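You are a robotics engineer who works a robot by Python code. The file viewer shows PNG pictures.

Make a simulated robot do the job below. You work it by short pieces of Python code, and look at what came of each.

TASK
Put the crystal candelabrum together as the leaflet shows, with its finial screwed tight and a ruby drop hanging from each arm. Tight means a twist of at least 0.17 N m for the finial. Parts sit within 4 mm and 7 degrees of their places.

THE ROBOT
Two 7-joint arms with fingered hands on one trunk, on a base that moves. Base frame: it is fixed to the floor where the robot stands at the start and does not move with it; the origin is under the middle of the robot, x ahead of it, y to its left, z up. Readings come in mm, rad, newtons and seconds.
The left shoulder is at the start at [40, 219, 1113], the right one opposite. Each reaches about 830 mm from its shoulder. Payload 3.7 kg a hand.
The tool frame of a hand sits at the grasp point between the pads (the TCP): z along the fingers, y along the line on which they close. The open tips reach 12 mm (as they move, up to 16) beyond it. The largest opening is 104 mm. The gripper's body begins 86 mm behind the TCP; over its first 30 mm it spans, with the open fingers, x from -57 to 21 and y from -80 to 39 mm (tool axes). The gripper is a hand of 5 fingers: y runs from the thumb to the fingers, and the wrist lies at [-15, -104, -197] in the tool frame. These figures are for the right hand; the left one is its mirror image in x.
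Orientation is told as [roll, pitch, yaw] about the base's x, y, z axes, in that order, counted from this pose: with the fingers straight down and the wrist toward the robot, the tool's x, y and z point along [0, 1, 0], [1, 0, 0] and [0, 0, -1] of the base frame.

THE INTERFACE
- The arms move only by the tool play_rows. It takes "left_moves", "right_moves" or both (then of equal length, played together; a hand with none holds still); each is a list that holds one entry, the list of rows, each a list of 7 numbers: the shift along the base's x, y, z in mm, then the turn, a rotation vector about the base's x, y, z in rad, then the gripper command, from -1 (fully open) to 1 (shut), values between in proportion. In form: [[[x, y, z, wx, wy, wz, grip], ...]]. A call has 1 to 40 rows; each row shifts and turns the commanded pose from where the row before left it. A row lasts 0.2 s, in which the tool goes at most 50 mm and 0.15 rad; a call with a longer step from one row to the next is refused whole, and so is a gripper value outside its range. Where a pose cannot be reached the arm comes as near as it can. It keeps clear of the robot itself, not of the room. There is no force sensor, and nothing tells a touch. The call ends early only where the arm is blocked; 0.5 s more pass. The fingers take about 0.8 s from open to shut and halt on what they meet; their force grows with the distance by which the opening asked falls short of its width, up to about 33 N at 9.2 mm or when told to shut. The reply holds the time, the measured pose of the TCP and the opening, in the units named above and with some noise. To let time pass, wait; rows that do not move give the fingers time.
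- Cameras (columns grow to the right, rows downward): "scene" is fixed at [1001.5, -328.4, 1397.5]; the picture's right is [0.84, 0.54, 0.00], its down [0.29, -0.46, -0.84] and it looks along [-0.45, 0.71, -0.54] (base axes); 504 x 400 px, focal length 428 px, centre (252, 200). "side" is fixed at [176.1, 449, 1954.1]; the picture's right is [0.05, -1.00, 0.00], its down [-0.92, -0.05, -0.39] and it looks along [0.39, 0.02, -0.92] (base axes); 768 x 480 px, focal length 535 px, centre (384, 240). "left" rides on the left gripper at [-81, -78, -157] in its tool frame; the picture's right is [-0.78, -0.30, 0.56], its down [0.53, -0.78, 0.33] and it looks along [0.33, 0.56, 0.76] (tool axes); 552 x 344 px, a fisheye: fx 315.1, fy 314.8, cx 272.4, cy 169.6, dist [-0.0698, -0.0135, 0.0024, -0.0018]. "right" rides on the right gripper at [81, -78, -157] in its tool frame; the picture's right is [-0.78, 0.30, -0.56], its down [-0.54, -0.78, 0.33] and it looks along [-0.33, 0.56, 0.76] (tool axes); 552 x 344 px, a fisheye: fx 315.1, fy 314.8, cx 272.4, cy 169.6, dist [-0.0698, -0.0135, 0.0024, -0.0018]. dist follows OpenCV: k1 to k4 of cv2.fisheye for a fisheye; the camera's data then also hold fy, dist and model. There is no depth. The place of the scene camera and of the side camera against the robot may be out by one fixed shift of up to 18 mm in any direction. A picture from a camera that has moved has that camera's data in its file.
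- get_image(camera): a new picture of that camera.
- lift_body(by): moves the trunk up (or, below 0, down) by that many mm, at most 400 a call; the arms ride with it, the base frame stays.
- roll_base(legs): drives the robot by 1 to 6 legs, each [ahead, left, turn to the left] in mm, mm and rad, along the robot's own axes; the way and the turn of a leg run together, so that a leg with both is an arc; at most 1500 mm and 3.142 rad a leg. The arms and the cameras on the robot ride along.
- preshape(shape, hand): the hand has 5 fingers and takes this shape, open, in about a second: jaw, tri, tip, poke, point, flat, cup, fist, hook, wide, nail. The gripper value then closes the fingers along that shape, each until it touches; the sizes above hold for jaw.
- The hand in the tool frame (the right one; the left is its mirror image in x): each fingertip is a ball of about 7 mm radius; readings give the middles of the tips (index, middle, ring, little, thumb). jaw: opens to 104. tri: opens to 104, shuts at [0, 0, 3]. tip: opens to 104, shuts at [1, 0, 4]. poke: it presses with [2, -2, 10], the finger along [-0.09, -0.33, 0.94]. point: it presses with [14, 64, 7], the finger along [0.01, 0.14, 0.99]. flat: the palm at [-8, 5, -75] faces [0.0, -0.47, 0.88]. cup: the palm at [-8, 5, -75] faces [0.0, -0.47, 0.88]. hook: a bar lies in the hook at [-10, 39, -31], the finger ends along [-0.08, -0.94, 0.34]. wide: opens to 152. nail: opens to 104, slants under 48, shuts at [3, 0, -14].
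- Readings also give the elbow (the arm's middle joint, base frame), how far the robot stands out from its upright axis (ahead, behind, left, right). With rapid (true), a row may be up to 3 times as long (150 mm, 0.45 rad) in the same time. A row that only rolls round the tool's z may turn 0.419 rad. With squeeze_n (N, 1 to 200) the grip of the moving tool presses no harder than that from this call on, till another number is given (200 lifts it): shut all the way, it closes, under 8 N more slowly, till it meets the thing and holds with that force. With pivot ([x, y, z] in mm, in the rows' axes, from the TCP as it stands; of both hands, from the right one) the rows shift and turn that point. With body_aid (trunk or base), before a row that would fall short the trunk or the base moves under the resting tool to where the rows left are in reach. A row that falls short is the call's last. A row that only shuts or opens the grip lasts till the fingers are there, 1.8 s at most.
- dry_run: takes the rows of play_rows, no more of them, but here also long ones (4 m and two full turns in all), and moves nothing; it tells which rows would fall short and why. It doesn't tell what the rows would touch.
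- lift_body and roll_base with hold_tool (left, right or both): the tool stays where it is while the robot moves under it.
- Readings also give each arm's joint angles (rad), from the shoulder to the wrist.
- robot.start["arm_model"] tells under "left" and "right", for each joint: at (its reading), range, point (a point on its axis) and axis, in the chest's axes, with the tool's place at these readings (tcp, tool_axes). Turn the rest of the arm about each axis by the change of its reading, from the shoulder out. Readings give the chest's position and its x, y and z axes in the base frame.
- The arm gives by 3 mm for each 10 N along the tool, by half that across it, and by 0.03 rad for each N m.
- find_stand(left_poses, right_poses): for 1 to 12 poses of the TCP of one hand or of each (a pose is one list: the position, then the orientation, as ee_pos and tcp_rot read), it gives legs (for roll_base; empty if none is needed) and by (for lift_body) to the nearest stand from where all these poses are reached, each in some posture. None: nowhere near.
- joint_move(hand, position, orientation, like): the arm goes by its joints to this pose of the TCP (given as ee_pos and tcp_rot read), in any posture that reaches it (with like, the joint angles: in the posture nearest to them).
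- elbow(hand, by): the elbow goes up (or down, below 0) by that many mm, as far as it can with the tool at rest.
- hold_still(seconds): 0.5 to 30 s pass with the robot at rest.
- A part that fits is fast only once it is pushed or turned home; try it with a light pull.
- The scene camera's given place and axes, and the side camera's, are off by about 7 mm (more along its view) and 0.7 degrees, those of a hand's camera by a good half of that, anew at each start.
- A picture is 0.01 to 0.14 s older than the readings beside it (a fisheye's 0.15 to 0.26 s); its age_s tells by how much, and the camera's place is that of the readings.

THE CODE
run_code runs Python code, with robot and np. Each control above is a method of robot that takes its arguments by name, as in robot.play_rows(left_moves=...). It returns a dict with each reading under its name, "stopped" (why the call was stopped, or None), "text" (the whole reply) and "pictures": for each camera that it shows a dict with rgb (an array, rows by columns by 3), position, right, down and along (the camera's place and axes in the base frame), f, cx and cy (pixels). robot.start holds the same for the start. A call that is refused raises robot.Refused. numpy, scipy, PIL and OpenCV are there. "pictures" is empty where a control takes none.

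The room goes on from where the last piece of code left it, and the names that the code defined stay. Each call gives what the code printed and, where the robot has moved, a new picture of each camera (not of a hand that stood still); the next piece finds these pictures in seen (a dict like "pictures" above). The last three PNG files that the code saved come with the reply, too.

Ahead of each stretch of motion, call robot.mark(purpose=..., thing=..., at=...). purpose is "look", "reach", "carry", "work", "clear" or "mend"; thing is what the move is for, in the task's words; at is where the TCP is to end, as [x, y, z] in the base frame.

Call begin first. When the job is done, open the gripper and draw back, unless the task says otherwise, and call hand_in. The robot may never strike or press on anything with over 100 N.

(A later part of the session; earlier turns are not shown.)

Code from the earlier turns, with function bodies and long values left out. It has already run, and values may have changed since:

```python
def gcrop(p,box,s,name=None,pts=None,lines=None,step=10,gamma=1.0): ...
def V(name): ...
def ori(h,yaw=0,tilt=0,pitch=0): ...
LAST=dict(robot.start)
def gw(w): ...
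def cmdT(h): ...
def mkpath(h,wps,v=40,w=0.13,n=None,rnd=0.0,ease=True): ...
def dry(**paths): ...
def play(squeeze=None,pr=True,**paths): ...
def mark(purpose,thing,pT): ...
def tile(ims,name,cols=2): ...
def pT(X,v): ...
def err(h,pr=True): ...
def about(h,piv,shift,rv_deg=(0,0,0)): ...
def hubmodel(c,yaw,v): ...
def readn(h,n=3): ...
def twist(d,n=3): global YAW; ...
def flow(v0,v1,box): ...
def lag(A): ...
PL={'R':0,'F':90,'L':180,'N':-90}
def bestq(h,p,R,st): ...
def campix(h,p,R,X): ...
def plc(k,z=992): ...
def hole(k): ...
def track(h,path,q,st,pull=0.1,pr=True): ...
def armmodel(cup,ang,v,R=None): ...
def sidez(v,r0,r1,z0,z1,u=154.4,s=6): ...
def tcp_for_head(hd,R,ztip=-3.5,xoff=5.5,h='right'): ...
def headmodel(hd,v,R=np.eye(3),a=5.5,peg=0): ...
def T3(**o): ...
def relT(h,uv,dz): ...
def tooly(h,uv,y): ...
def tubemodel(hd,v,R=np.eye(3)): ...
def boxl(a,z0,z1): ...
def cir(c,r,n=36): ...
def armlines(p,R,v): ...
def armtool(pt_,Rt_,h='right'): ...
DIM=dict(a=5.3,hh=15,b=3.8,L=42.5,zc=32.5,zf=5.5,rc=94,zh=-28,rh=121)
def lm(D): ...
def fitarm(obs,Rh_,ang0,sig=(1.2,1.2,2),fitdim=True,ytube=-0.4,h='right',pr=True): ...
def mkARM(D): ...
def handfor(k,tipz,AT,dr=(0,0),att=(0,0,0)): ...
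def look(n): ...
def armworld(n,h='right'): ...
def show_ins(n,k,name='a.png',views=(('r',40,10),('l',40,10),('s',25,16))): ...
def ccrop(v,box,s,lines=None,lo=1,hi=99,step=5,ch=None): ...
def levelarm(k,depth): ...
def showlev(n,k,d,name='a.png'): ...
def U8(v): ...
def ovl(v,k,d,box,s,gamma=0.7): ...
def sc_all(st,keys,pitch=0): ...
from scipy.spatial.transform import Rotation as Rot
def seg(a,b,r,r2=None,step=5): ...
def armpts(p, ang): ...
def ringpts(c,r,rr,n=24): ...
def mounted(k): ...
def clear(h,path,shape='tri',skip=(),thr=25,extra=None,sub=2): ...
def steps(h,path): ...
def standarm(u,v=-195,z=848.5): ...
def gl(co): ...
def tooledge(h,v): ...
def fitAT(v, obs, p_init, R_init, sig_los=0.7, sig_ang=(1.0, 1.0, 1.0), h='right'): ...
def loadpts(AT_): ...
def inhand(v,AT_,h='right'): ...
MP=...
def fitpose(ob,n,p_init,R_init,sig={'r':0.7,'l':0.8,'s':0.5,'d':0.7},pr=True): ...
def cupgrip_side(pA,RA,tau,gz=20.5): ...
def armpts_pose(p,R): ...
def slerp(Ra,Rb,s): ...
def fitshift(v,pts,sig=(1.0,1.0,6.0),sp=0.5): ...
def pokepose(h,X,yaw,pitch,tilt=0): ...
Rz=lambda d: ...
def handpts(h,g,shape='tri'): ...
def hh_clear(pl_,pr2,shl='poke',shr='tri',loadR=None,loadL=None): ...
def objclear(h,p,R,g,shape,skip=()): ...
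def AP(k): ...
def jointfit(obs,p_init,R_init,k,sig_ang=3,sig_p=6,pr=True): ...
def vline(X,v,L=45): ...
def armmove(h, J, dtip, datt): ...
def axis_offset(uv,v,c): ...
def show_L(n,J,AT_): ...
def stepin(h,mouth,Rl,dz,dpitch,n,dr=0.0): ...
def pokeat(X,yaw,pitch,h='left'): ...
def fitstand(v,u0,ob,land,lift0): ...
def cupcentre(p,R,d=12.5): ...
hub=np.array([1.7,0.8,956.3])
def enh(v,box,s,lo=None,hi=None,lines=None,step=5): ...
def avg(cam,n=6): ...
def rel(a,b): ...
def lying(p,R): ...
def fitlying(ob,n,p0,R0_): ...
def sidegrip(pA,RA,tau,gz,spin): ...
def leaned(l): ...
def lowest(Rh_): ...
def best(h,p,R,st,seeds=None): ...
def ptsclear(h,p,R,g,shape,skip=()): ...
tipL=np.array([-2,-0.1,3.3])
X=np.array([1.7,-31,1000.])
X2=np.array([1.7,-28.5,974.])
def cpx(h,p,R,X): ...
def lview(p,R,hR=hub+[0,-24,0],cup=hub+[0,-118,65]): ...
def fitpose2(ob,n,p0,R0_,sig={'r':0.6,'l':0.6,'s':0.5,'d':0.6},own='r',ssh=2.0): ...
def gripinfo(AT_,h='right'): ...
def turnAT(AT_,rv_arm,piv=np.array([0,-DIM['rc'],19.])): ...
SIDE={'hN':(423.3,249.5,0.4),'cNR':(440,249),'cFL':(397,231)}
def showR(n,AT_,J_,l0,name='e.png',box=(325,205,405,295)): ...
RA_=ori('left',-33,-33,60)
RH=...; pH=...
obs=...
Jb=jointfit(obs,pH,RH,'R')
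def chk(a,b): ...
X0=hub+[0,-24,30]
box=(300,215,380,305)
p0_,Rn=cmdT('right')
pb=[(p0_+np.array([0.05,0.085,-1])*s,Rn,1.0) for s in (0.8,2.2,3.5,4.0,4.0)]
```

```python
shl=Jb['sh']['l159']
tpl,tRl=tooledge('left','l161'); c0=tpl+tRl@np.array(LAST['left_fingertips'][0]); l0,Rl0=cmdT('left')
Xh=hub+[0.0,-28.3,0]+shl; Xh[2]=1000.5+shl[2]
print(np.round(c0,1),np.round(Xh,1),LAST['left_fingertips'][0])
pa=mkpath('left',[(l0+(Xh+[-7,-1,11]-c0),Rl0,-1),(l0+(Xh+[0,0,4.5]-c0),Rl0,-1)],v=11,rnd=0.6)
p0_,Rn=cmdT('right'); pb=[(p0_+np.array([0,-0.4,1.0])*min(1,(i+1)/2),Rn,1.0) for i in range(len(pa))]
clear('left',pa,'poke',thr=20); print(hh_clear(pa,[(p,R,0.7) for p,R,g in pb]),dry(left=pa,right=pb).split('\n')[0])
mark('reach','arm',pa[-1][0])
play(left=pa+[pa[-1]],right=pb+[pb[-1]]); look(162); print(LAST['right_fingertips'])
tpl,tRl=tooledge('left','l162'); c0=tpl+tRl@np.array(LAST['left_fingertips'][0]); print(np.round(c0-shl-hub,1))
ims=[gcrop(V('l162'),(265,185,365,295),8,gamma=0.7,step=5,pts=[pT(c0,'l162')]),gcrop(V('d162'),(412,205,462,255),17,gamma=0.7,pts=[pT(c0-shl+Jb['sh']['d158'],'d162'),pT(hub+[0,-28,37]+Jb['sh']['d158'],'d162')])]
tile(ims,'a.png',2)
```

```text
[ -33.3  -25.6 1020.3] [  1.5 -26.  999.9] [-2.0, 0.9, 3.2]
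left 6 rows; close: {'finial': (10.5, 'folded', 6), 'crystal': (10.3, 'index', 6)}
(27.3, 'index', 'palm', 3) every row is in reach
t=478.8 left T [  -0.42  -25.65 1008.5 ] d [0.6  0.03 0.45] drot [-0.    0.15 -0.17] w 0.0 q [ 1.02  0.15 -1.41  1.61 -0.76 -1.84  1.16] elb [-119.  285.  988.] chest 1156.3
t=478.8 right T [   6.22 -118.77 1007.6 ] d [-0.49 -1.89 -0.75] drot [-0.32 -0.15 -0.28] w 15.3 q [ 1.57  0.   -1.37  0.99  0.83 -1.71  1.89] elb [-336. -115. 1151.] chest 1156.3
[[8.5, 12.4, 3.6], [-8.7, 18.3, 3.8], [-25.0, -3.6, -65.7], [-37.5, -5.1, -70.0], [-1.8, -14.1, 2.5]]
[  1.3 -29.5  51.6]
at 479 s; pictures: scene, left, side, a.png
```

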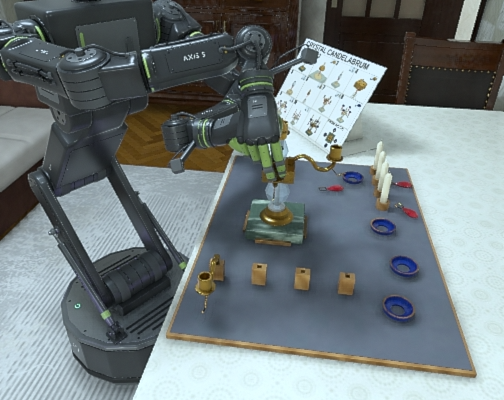

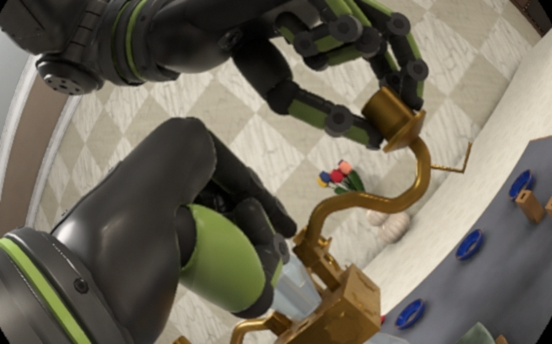

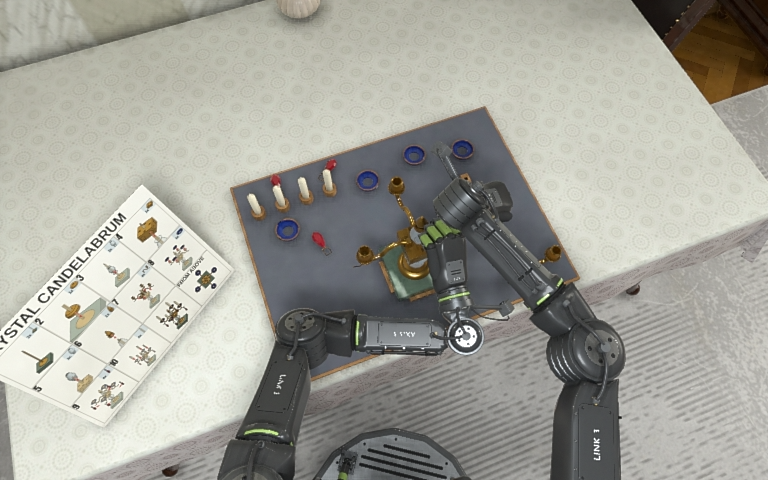

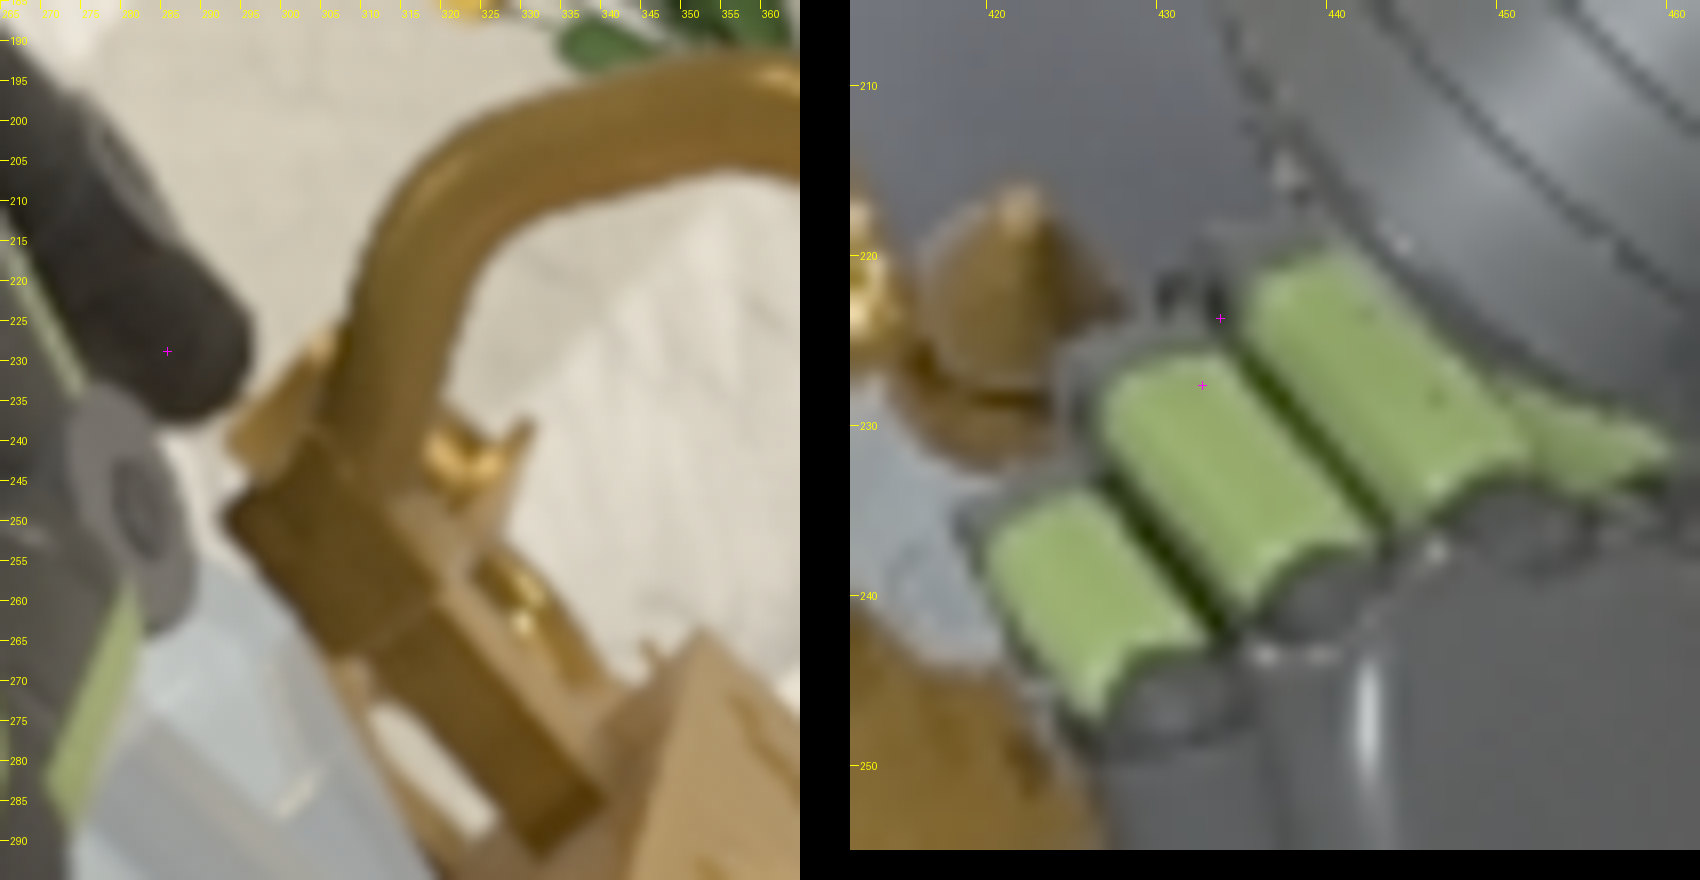

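```python
l0,Rl0=cmdT('left'); p0_,Rn=cmdT('right')
pa=[(l0+np.array([-0.7*min(1,s/4),0.3*s/10,-s]),Rl0,-1) for s in (1.5,4,6.5,8.8,10.3,10.8,10.8)]
pb=[(p0_+np.array([0,0.25*s/3,-s]),Rn,1.0) for s in (0,0,0,0.7,1.6,2.2,2.2)]
mark('work','arm: press it home',pa[-1][0])
play(left=pa,right=pb); look(163); print(LAST['right_fingertips'],LAST['left_fingertips'][0])
print('own cup',flow('r161','r163',(262,197,303,238)))
box=(265,185,375,295)
tile([gcrop(V(v),box,8,gamma=0.7,step=5) for v in ('l162','l163')],'a.png',2)
```

```text
t=480.7 left T [ -0.78 -24.28 998.9 ] d [0.94 1.08 1.65] drot [-0.21 -0.06 -0.27] w 0.0 q [ 1.    0.15 -1.42  1.59 -0.77 -1.84  1.18] elb [-126.  284.  984.] chest 1156.4
t=480.7 right T [   6.35 -118.5  1005.9 ] d [-0.36 -1.8  -0.25] drot [-0.37 -0.21 -0.16] w 15.3 q [ 1.56  0.   -1.37  0.99  0.82 -1.71  1.89] elb [-337. -113. 1151.] chest 1156.4
[[8.5, 12.4, 3.6], [-8.7, 18.3, 3.8], [-25.0, -3.6, -65.7], [-37.5, -5.1, -70.0], [-1.8, -14.1, 2.5]] [-2.0, 0.9, 3.2]
own cup (array([ 0.6 , -0.41], dtype=float32), 0.935)
at 481 s; pictures: scene, left, side, a.png
```

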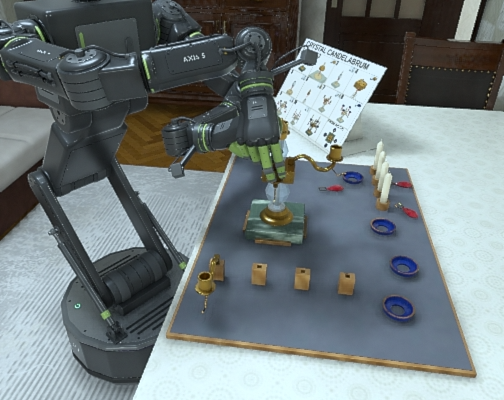

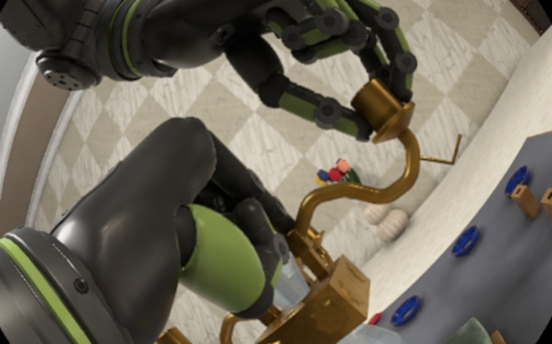

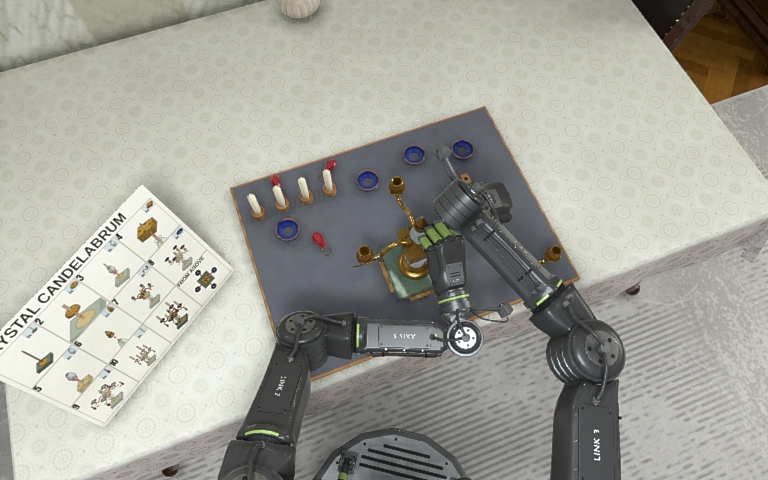

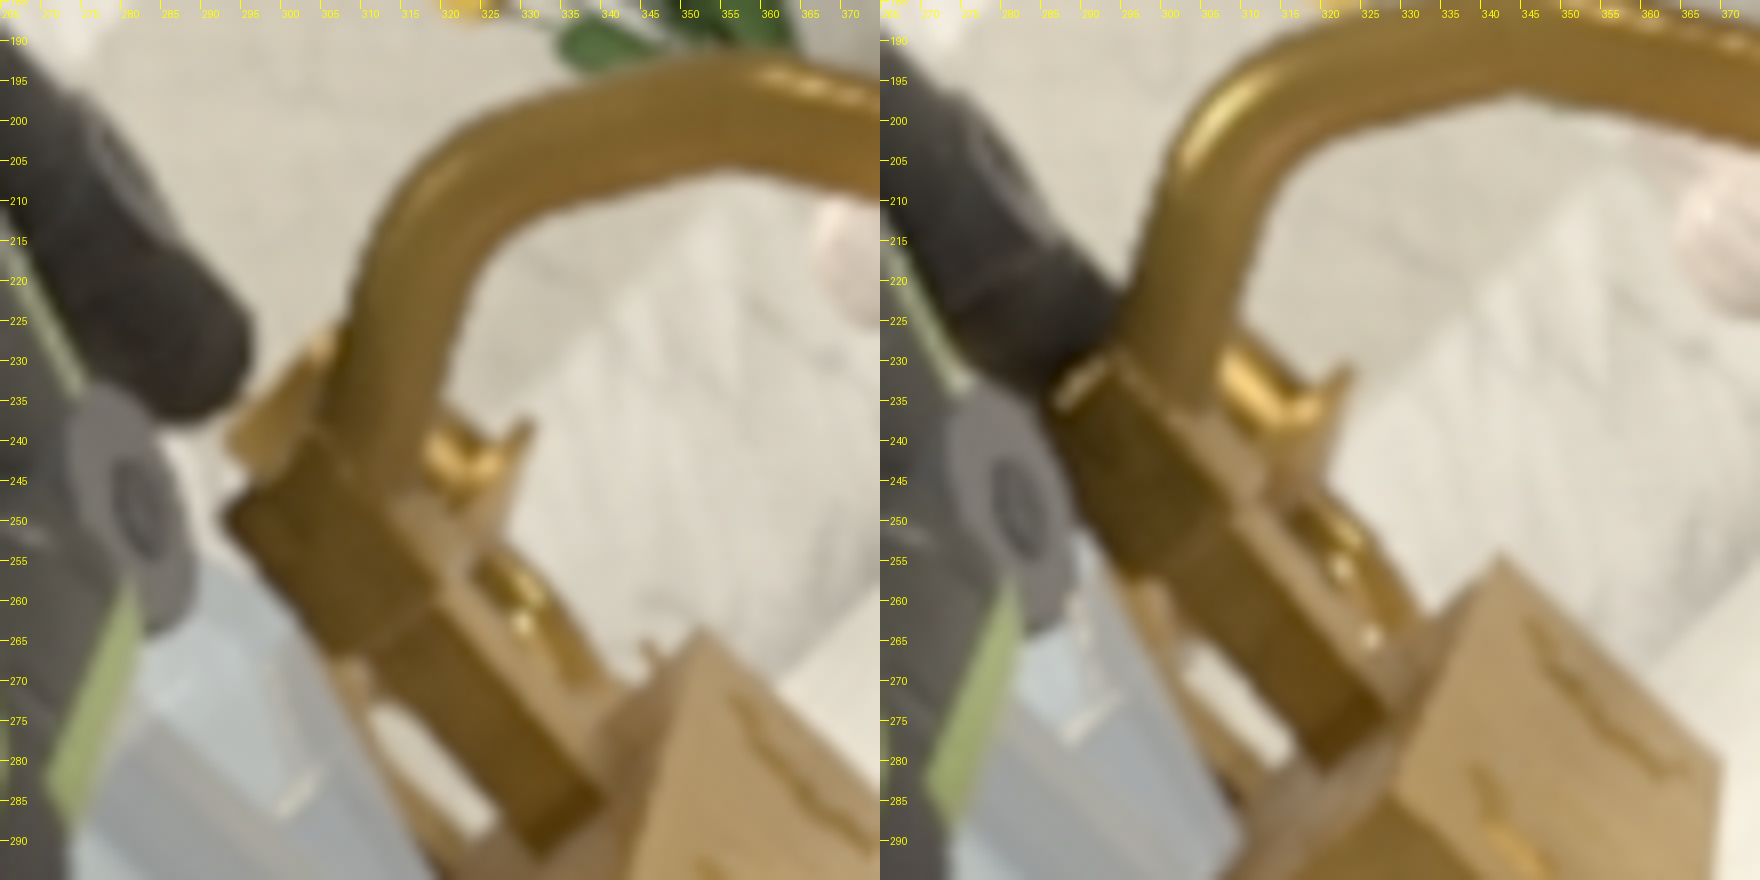

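```python
v='l163'
sh=fitshift(v,[(hub+[33.3,-33.3,0],(342.6,254.3)),(hub+[-33.3,-33.3,0],(329.3,283.5)),(hub+[33.3,-33.3,-30],(370.5,280.5))],sig=(2,2,2)); print(sh); sh=sh[0]
def armat(depth,lean,yaw=0.8,roll=0,dr=0.0,k='R'):
    R=Rz(PL[k]+yaw)@Rot.from_euler('xy',[lean,roll],degrees=True).as_matrix()
    m=hub+Rz(PL[k]+yaw)@np.array([0,-24-dr,0]); return m-R@np.array([0,0,-DIM['L']+depth]),R
pH,RH=armat(4,5.5)
ims=[gcrop(V(v),(275,215,365,305),10,gamma=0.6,step=5,lines=armlines(pH+sh,RH,v)+hubmodel(hub+sh,0.8,v)),gcrop(V(v),(345,70,475,180),8,gamma=0.7,lines=armlines(pH+sh,RH,v))]
tile(ims,'a.png',2)
```

```text
(array([5.02, 1.4 , 1.05]), array([ 1.5, -1.4, -2.3,  1.5,  1.8, -0.6,  2.5,  0.7,  0.5]))
at 481 s; pictures: none, as the robot has not moved
```

View /workdir/runs/start0/a.png

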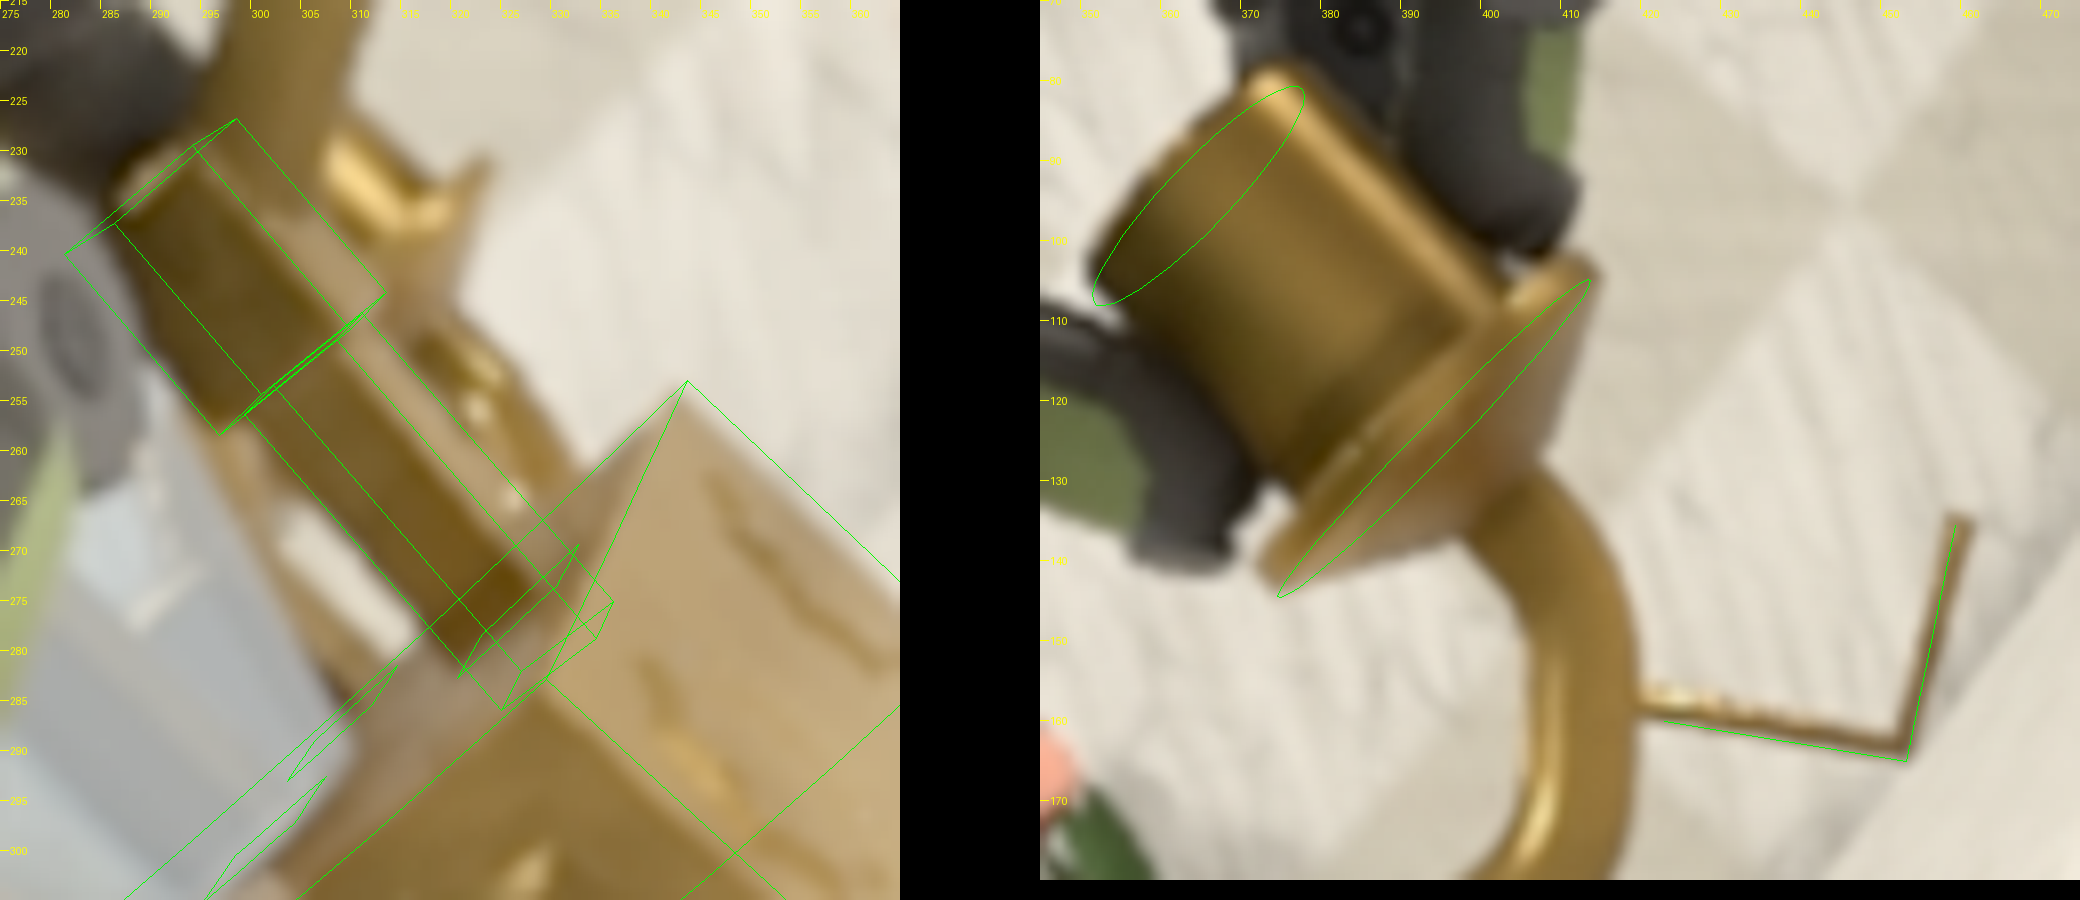

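```python
mouth=hub+[0,-24,0]+Jb['sh']['r158']; Rl=Jb['Rl']
l0,Rl0=cmdT('left')
seq=[(0,-0.8),(0,-1.7),(0.6,-2.0),(2.0,-2.1),(3.6,-2.2),(5.0,-2.3),(5.0,-2.3)]
pb=[about('right',mouth,np.array([0,0.03*d,-d]),Rl@np.array([a,0,0]))[:2]+(1.0,) for d,a in seq]
pa=[(l0+np.array([0,0.9*(-a)/2.3,-d]),Rl0,-1) for d,a in seq]
mark('work','arm: press it home',pa[-1][0])
play(left=pa,right=pb); look(164); print(LAST['right_fingertips'],LAST['left_fingertips'][0])
print('own cup',flow('r163','r164',(262,197,303,238)))
box=(265,185,375,295)
tile([gcrop(V(v),box,8,gamma=0.7,step=5) for v in ('l163','l164')],'b.png',2)
```

```text
t=482.2 left T [ -1.92 -23.65 993.4 ] d [-0.2   0.81  1.15] drot [-0.15 -0.02 -0.33] w 0.0 q [ 1.    0.15 -1.43  1.59 -0.78 -1.84  1.19] elb [-125.  287.  981.] chest 1157.6
t=482.2 right T [   5.9  -115.87 1006.3 ] d [-0.78 -1.4   1.42] drot [-0.2  -0.16  0.19] w 15.2 q [ 1.56 -0.01 -1.39  1.    0.8  -1.72  1.9 ] elb [-336. -112. 1153.] chest 1157.6
[[8.5, 12.4, 3.6], [-8.2, 17.2, 2.9], [-25.0, -3.6, -65.7], [-37.5, -5.1, -70.0], [-1.8, -14.1, 2.5]] [-2.0, 0.9, 3.2]
own cup (array([-0.39,  1.44], dtype=float32), 0.909)
at 482 s; pictures: scene, left, side, b.png
```

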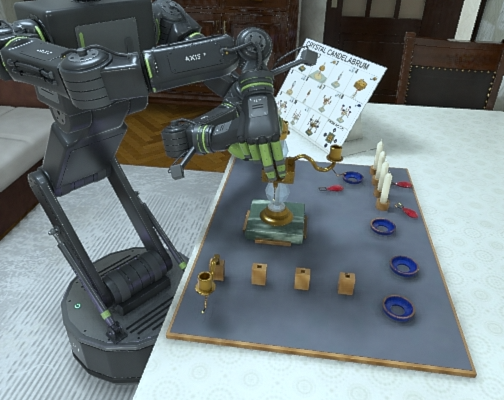

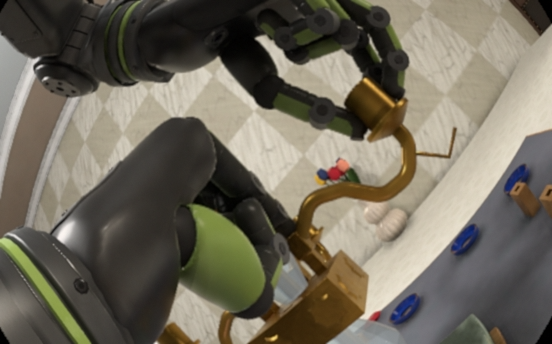

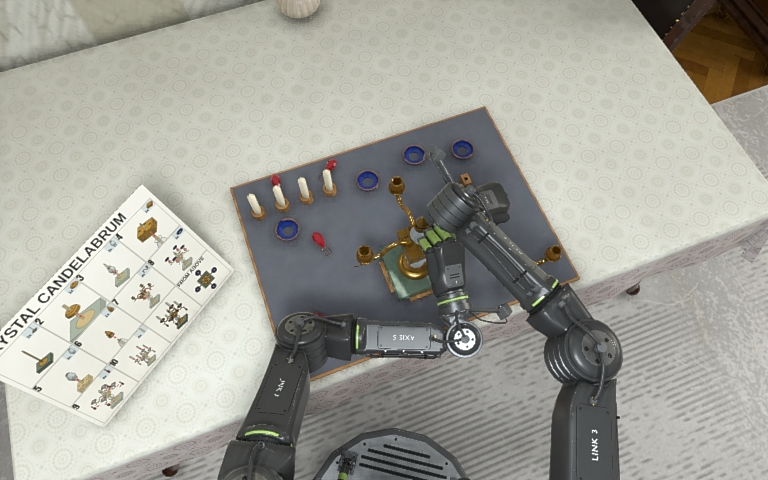

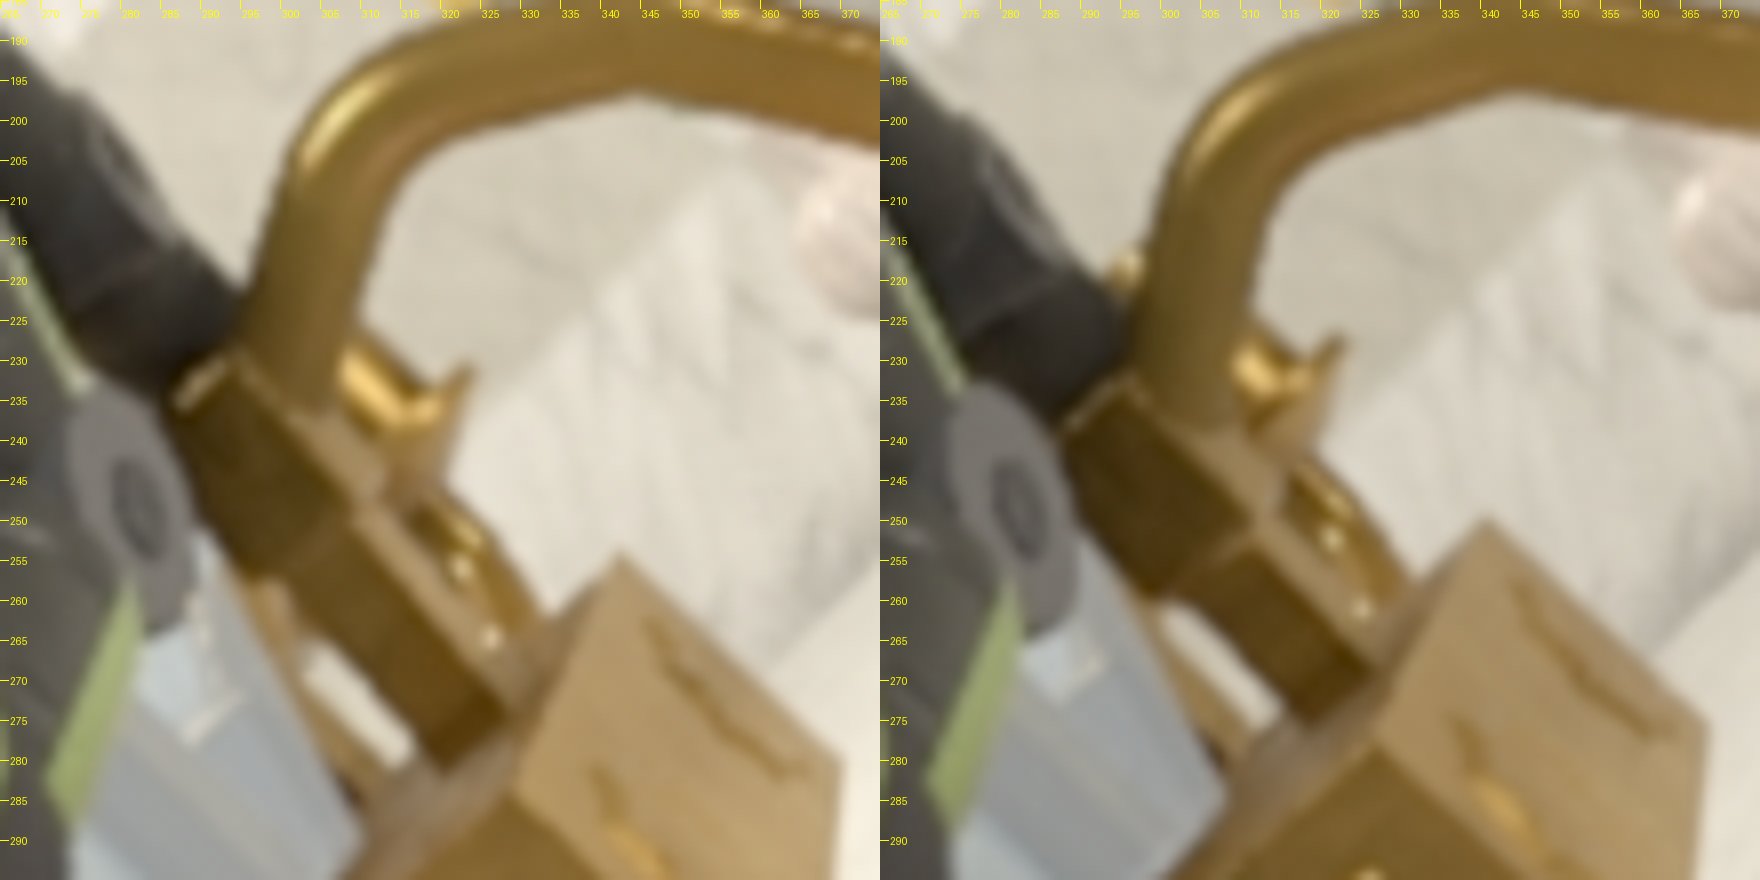

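```python
l0,Rl0=cmdT('left'); tipL=np.array(LAST['left_fingertips'][0]); c0=l0+Rl0@tipL
def lpath(R1,ds,out=1.2):
    o=[]
    for d in ds:
        s=min(1,d/12); R=slerp(Rl0,R1,s); o.append((c0+np.array([0,-out*min(1,d/6),-d])-R@tipL,R,-1))
    return o
ds=[0,0,0.5,2.5,5.5,8.5,11.5,14,16,16]
for o in [(-33,-33,60),(-30,-40,63),(-25,-38,60)]:
    pa=lpath(ori('left',*o),ds+[19.5]); print(o); clear('left',pa,'poke',thr=25); print(dry(left=pa).split('\n')[0])
print(LAST['left_fingertips'])
gcrop(V('d164'),(402,205,462,265),14,'a.png',gamma=0.7)
```

```text
(-33, -33, 60)
left 11 rows; close: {'finial': (5.4, 'folded', 7), 'crystal': (4.2, 'index', 4), 'hub': (12.1, 'index', 11), 'armF': (24.4, 'index', 11)}
every row is in reach
(-30, -40, 63)
left 11 rows; close: {'finial': (5.7, 'folded', 1), 'crystal': (3.8, 'index', 7), 'hub': (11.7, 'thumb', 11), 'armF': (24.1, 'index', 11)}
every row is in reach
(-25, -38, 60)
left 11 rows; close: {'finial': (5.7, 'folded', 1), 'crystal': (3.7, 'index', 7), 'hub': (12.1, 'index', 11), 'armF': (23.8, 'index', 11)}
every row is in reach
[[-2.0, 0.9, 3.2], [10.0, -4.2, -46.7], [25.2, -6.7, -54.9], [37.3, -9.2, -61.8], [-5.6, -3.3, -41.2]]
at 482 s; pictures: scene, side, a.png
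```

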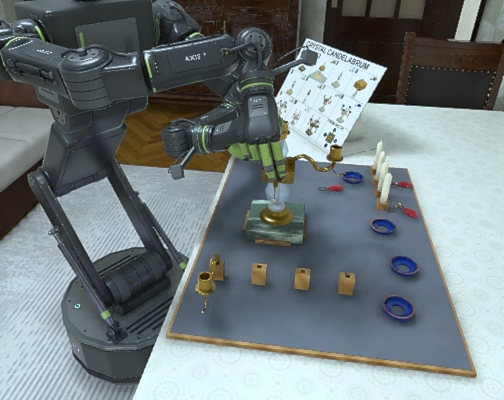

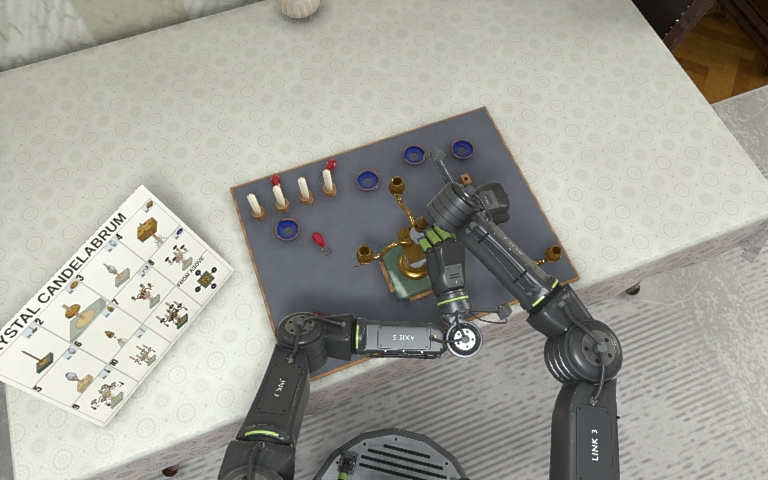

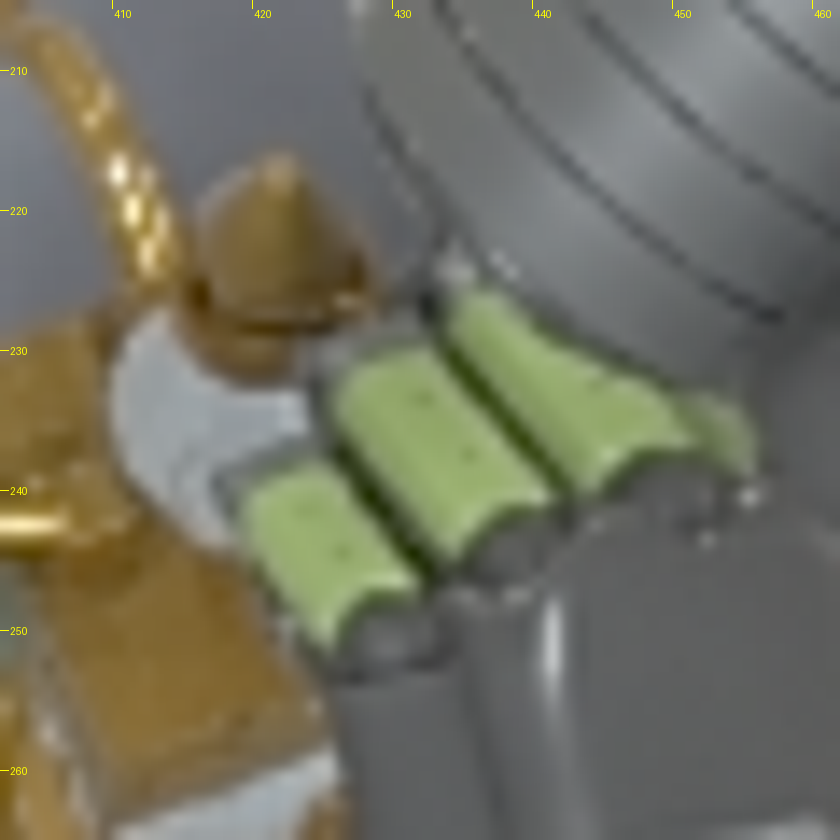

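```python
pa=lpath(Rl0,[0,0,0,0.7,2.5,5.5,8.5,11.5,14,16,16.5,16.5])
p0_,Rn=cmdT('right'); g=gw(44)
pb=[(p0_+np.array(d,float),Rn,gg) for d,gg in [((0,0,0),gw(30)),((0,0,0),g),((0,0,1),g),((0,-0.5,6),g),((0,-1,15),g),((0,-3,26),g),((0,-6,35),g),((0,-8,40),g)]]
pb+= [pb[-1]]*(len(pa)-len(pb)); print(hh_clear(pa,pb),dry(left=pa,right=pb).split('\n')[0])
mark('work','arm: press it home',pa[-1][0])
play(left=pa,right=pb); look(165); print(LAST['left_fingertips'][0])
v='l165'; pH,RH=armat(25.1,0)
tile([gcrop(V(v),(255,195,355,295),9,gamma=0.6,step=5),gcrop(V(v),(340,70,480,200),7,gamma=0.7,lines=armlines(pH+shl,RH,v))],'a.png',2)
```

```text
(31.1, 'index', 'thumb', 1) every row is in reach
t=485.9 left T [ -1.08 -24.47 985.5 ] d [0.63 1.19 9.75] drot [-0.26 -0.09 -0.03] w 0.0 q [ 0.98  0.15 -1.43  1.56 -0.79 -1.83  1.21] elb [-127.  286.  975.] chest 1156.8
t=485.9 right T [   6.45 -122.83 1052.3 ] d [-0.23 -0.36  7.42] drot [-0.32  0.06  0.08] w 44.6 q [ 1.64 -0.02 -1.35  0.94  0.82 -1.75  1.82] elb [-334. -108. 1176.] chest 1156.8
[-3.5, -4.2, 1.4]
at 486 s; pictures: scene, right, left, side, a.png
```

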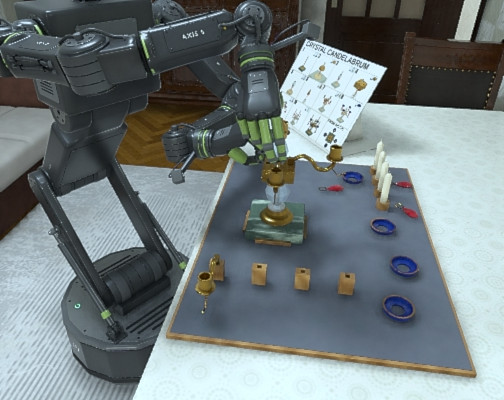

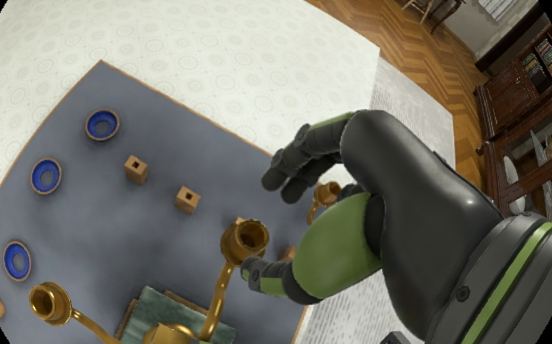

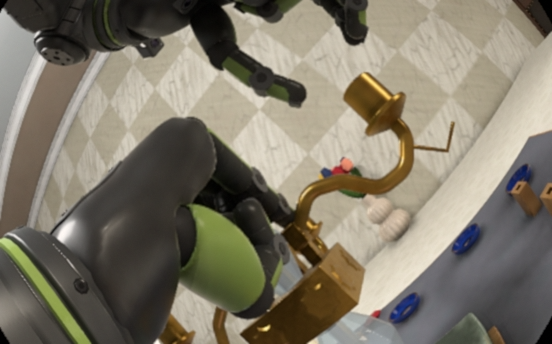

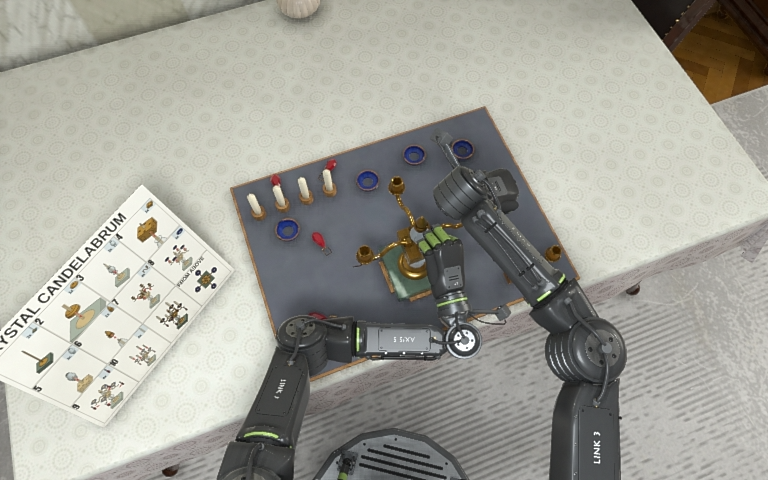

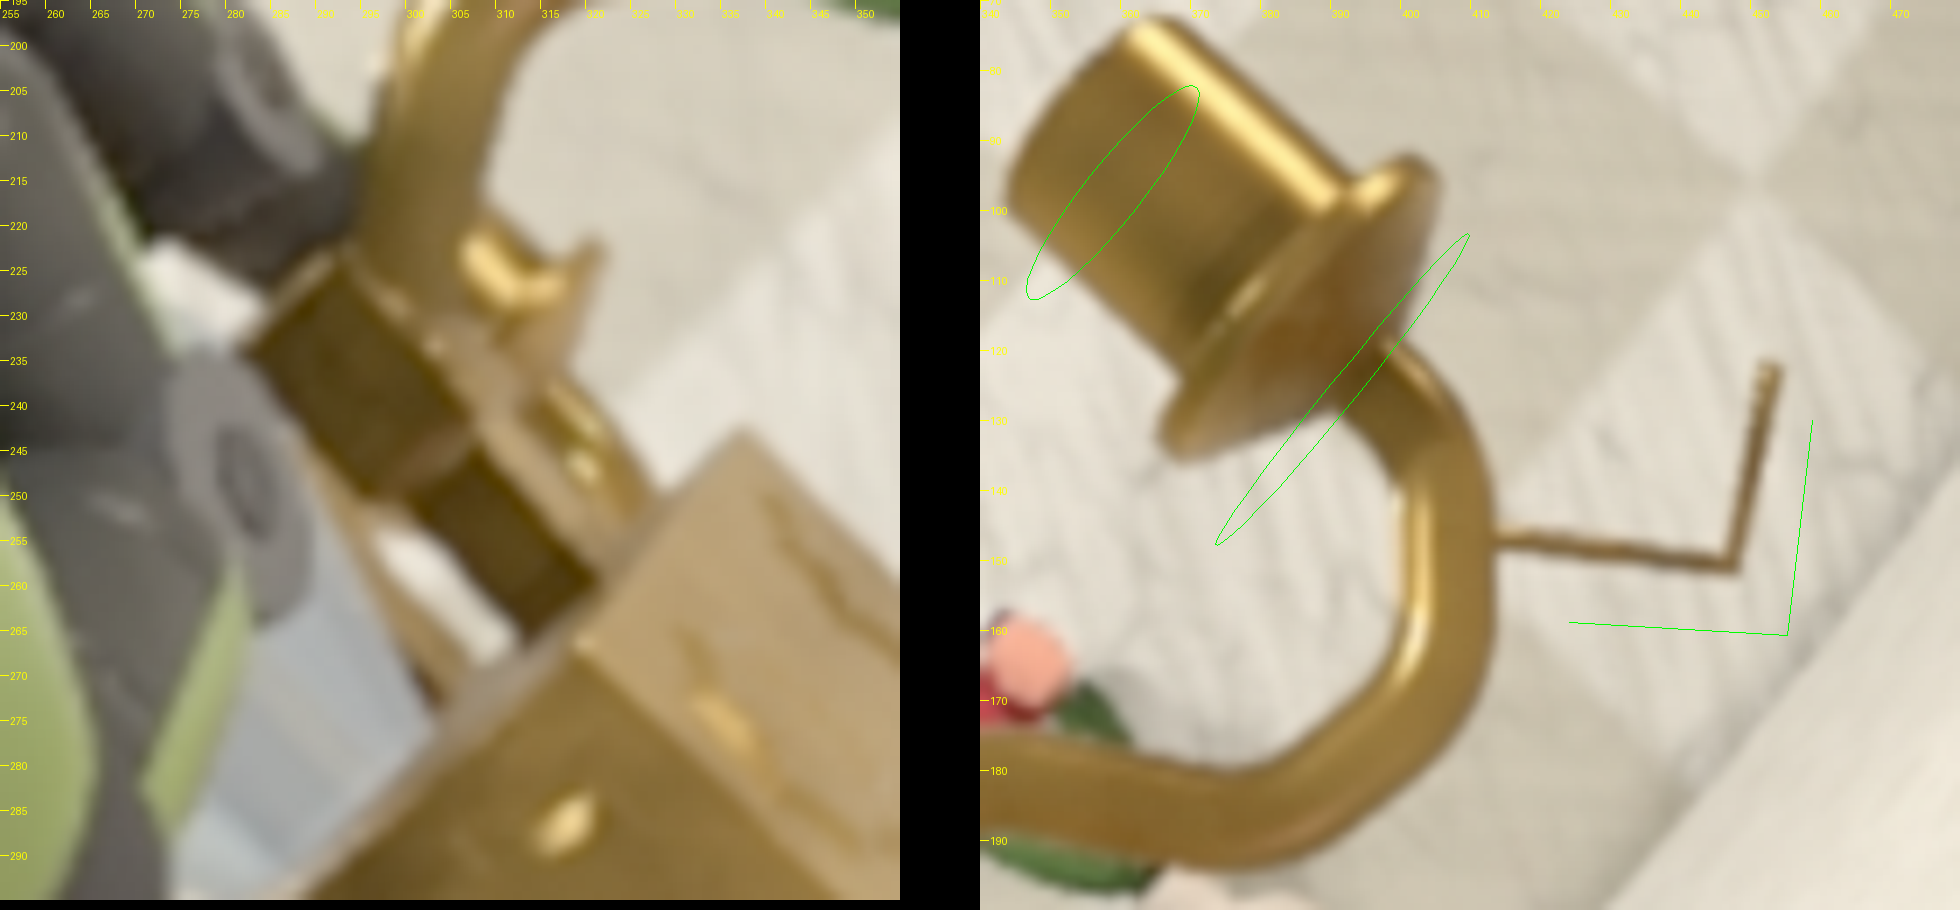

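```python
look(166)
tpl,tRl=tooledge('left','l166'); print(np.round(tpl,1),np.round(tRl@(np.array(LAST['left_fingertips'][0])-tipL),1),np.round(tRl,2))
c1=tpl+tRl@np.array(LAST['left_fingertips'][0]); print('tip rel hub',np.round(c1-shl-hub,1))
err('left'); err('right'); print(LAST['chest position'],LAST['chest axes'])
print(flow('d164','d166',(405,205,432,240)),flow('d159','d166',(340,240,400,270)))
ims=[gcrop(V('l166'),(245,165,345,275),8,gamma=0.55,step=5,pts=[pT(c1,'l166')]),gcrop(V('s166'),(245,125,315,205),11,gamma=0.7,pts=[pT(c1,'s166')]),gcrop(V('d166'),(402,205,462,265),14,gamma=0.7,pts=[pT(c1,'d166')]),gcrop(V('r166'),(140,270,260,344),7,gamma=0.7)]
tile(ims,'a.png',2)
```

```text
[ -1.3 -23.3 983.8] [-3.8 -0.2 -4.1] [[ 0.06  0.41  0.91]
 [ 0.96 -0.27  0.06]
 [ 0.27  0.87 -0.42]]
tip rel hub [ -3.5 -27.8  23. ]
left cam-based TCP [ -1.3  -23.3  983.84] err [0.41 2.37 8.09] [-0.29 -0.28 -0.15]
right cam-based TCP [   5.72 -121.72 1051.39] err [-0.96  0.75  6.51] [-0.39 -0.    0.18]
[43.0, 421.2, 1156.8] [[0.9863, -0.1648, -0.0012], [0.1648, 0.9863, -0.0007], [0.0013, 0.0005, 1.0]]
(array([-0.07,  0.19], dtype=float32), 0.853) (array([-0.13, -0.13], dtype=float32), 0.956)
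at 486 s; pictures: a.png
```

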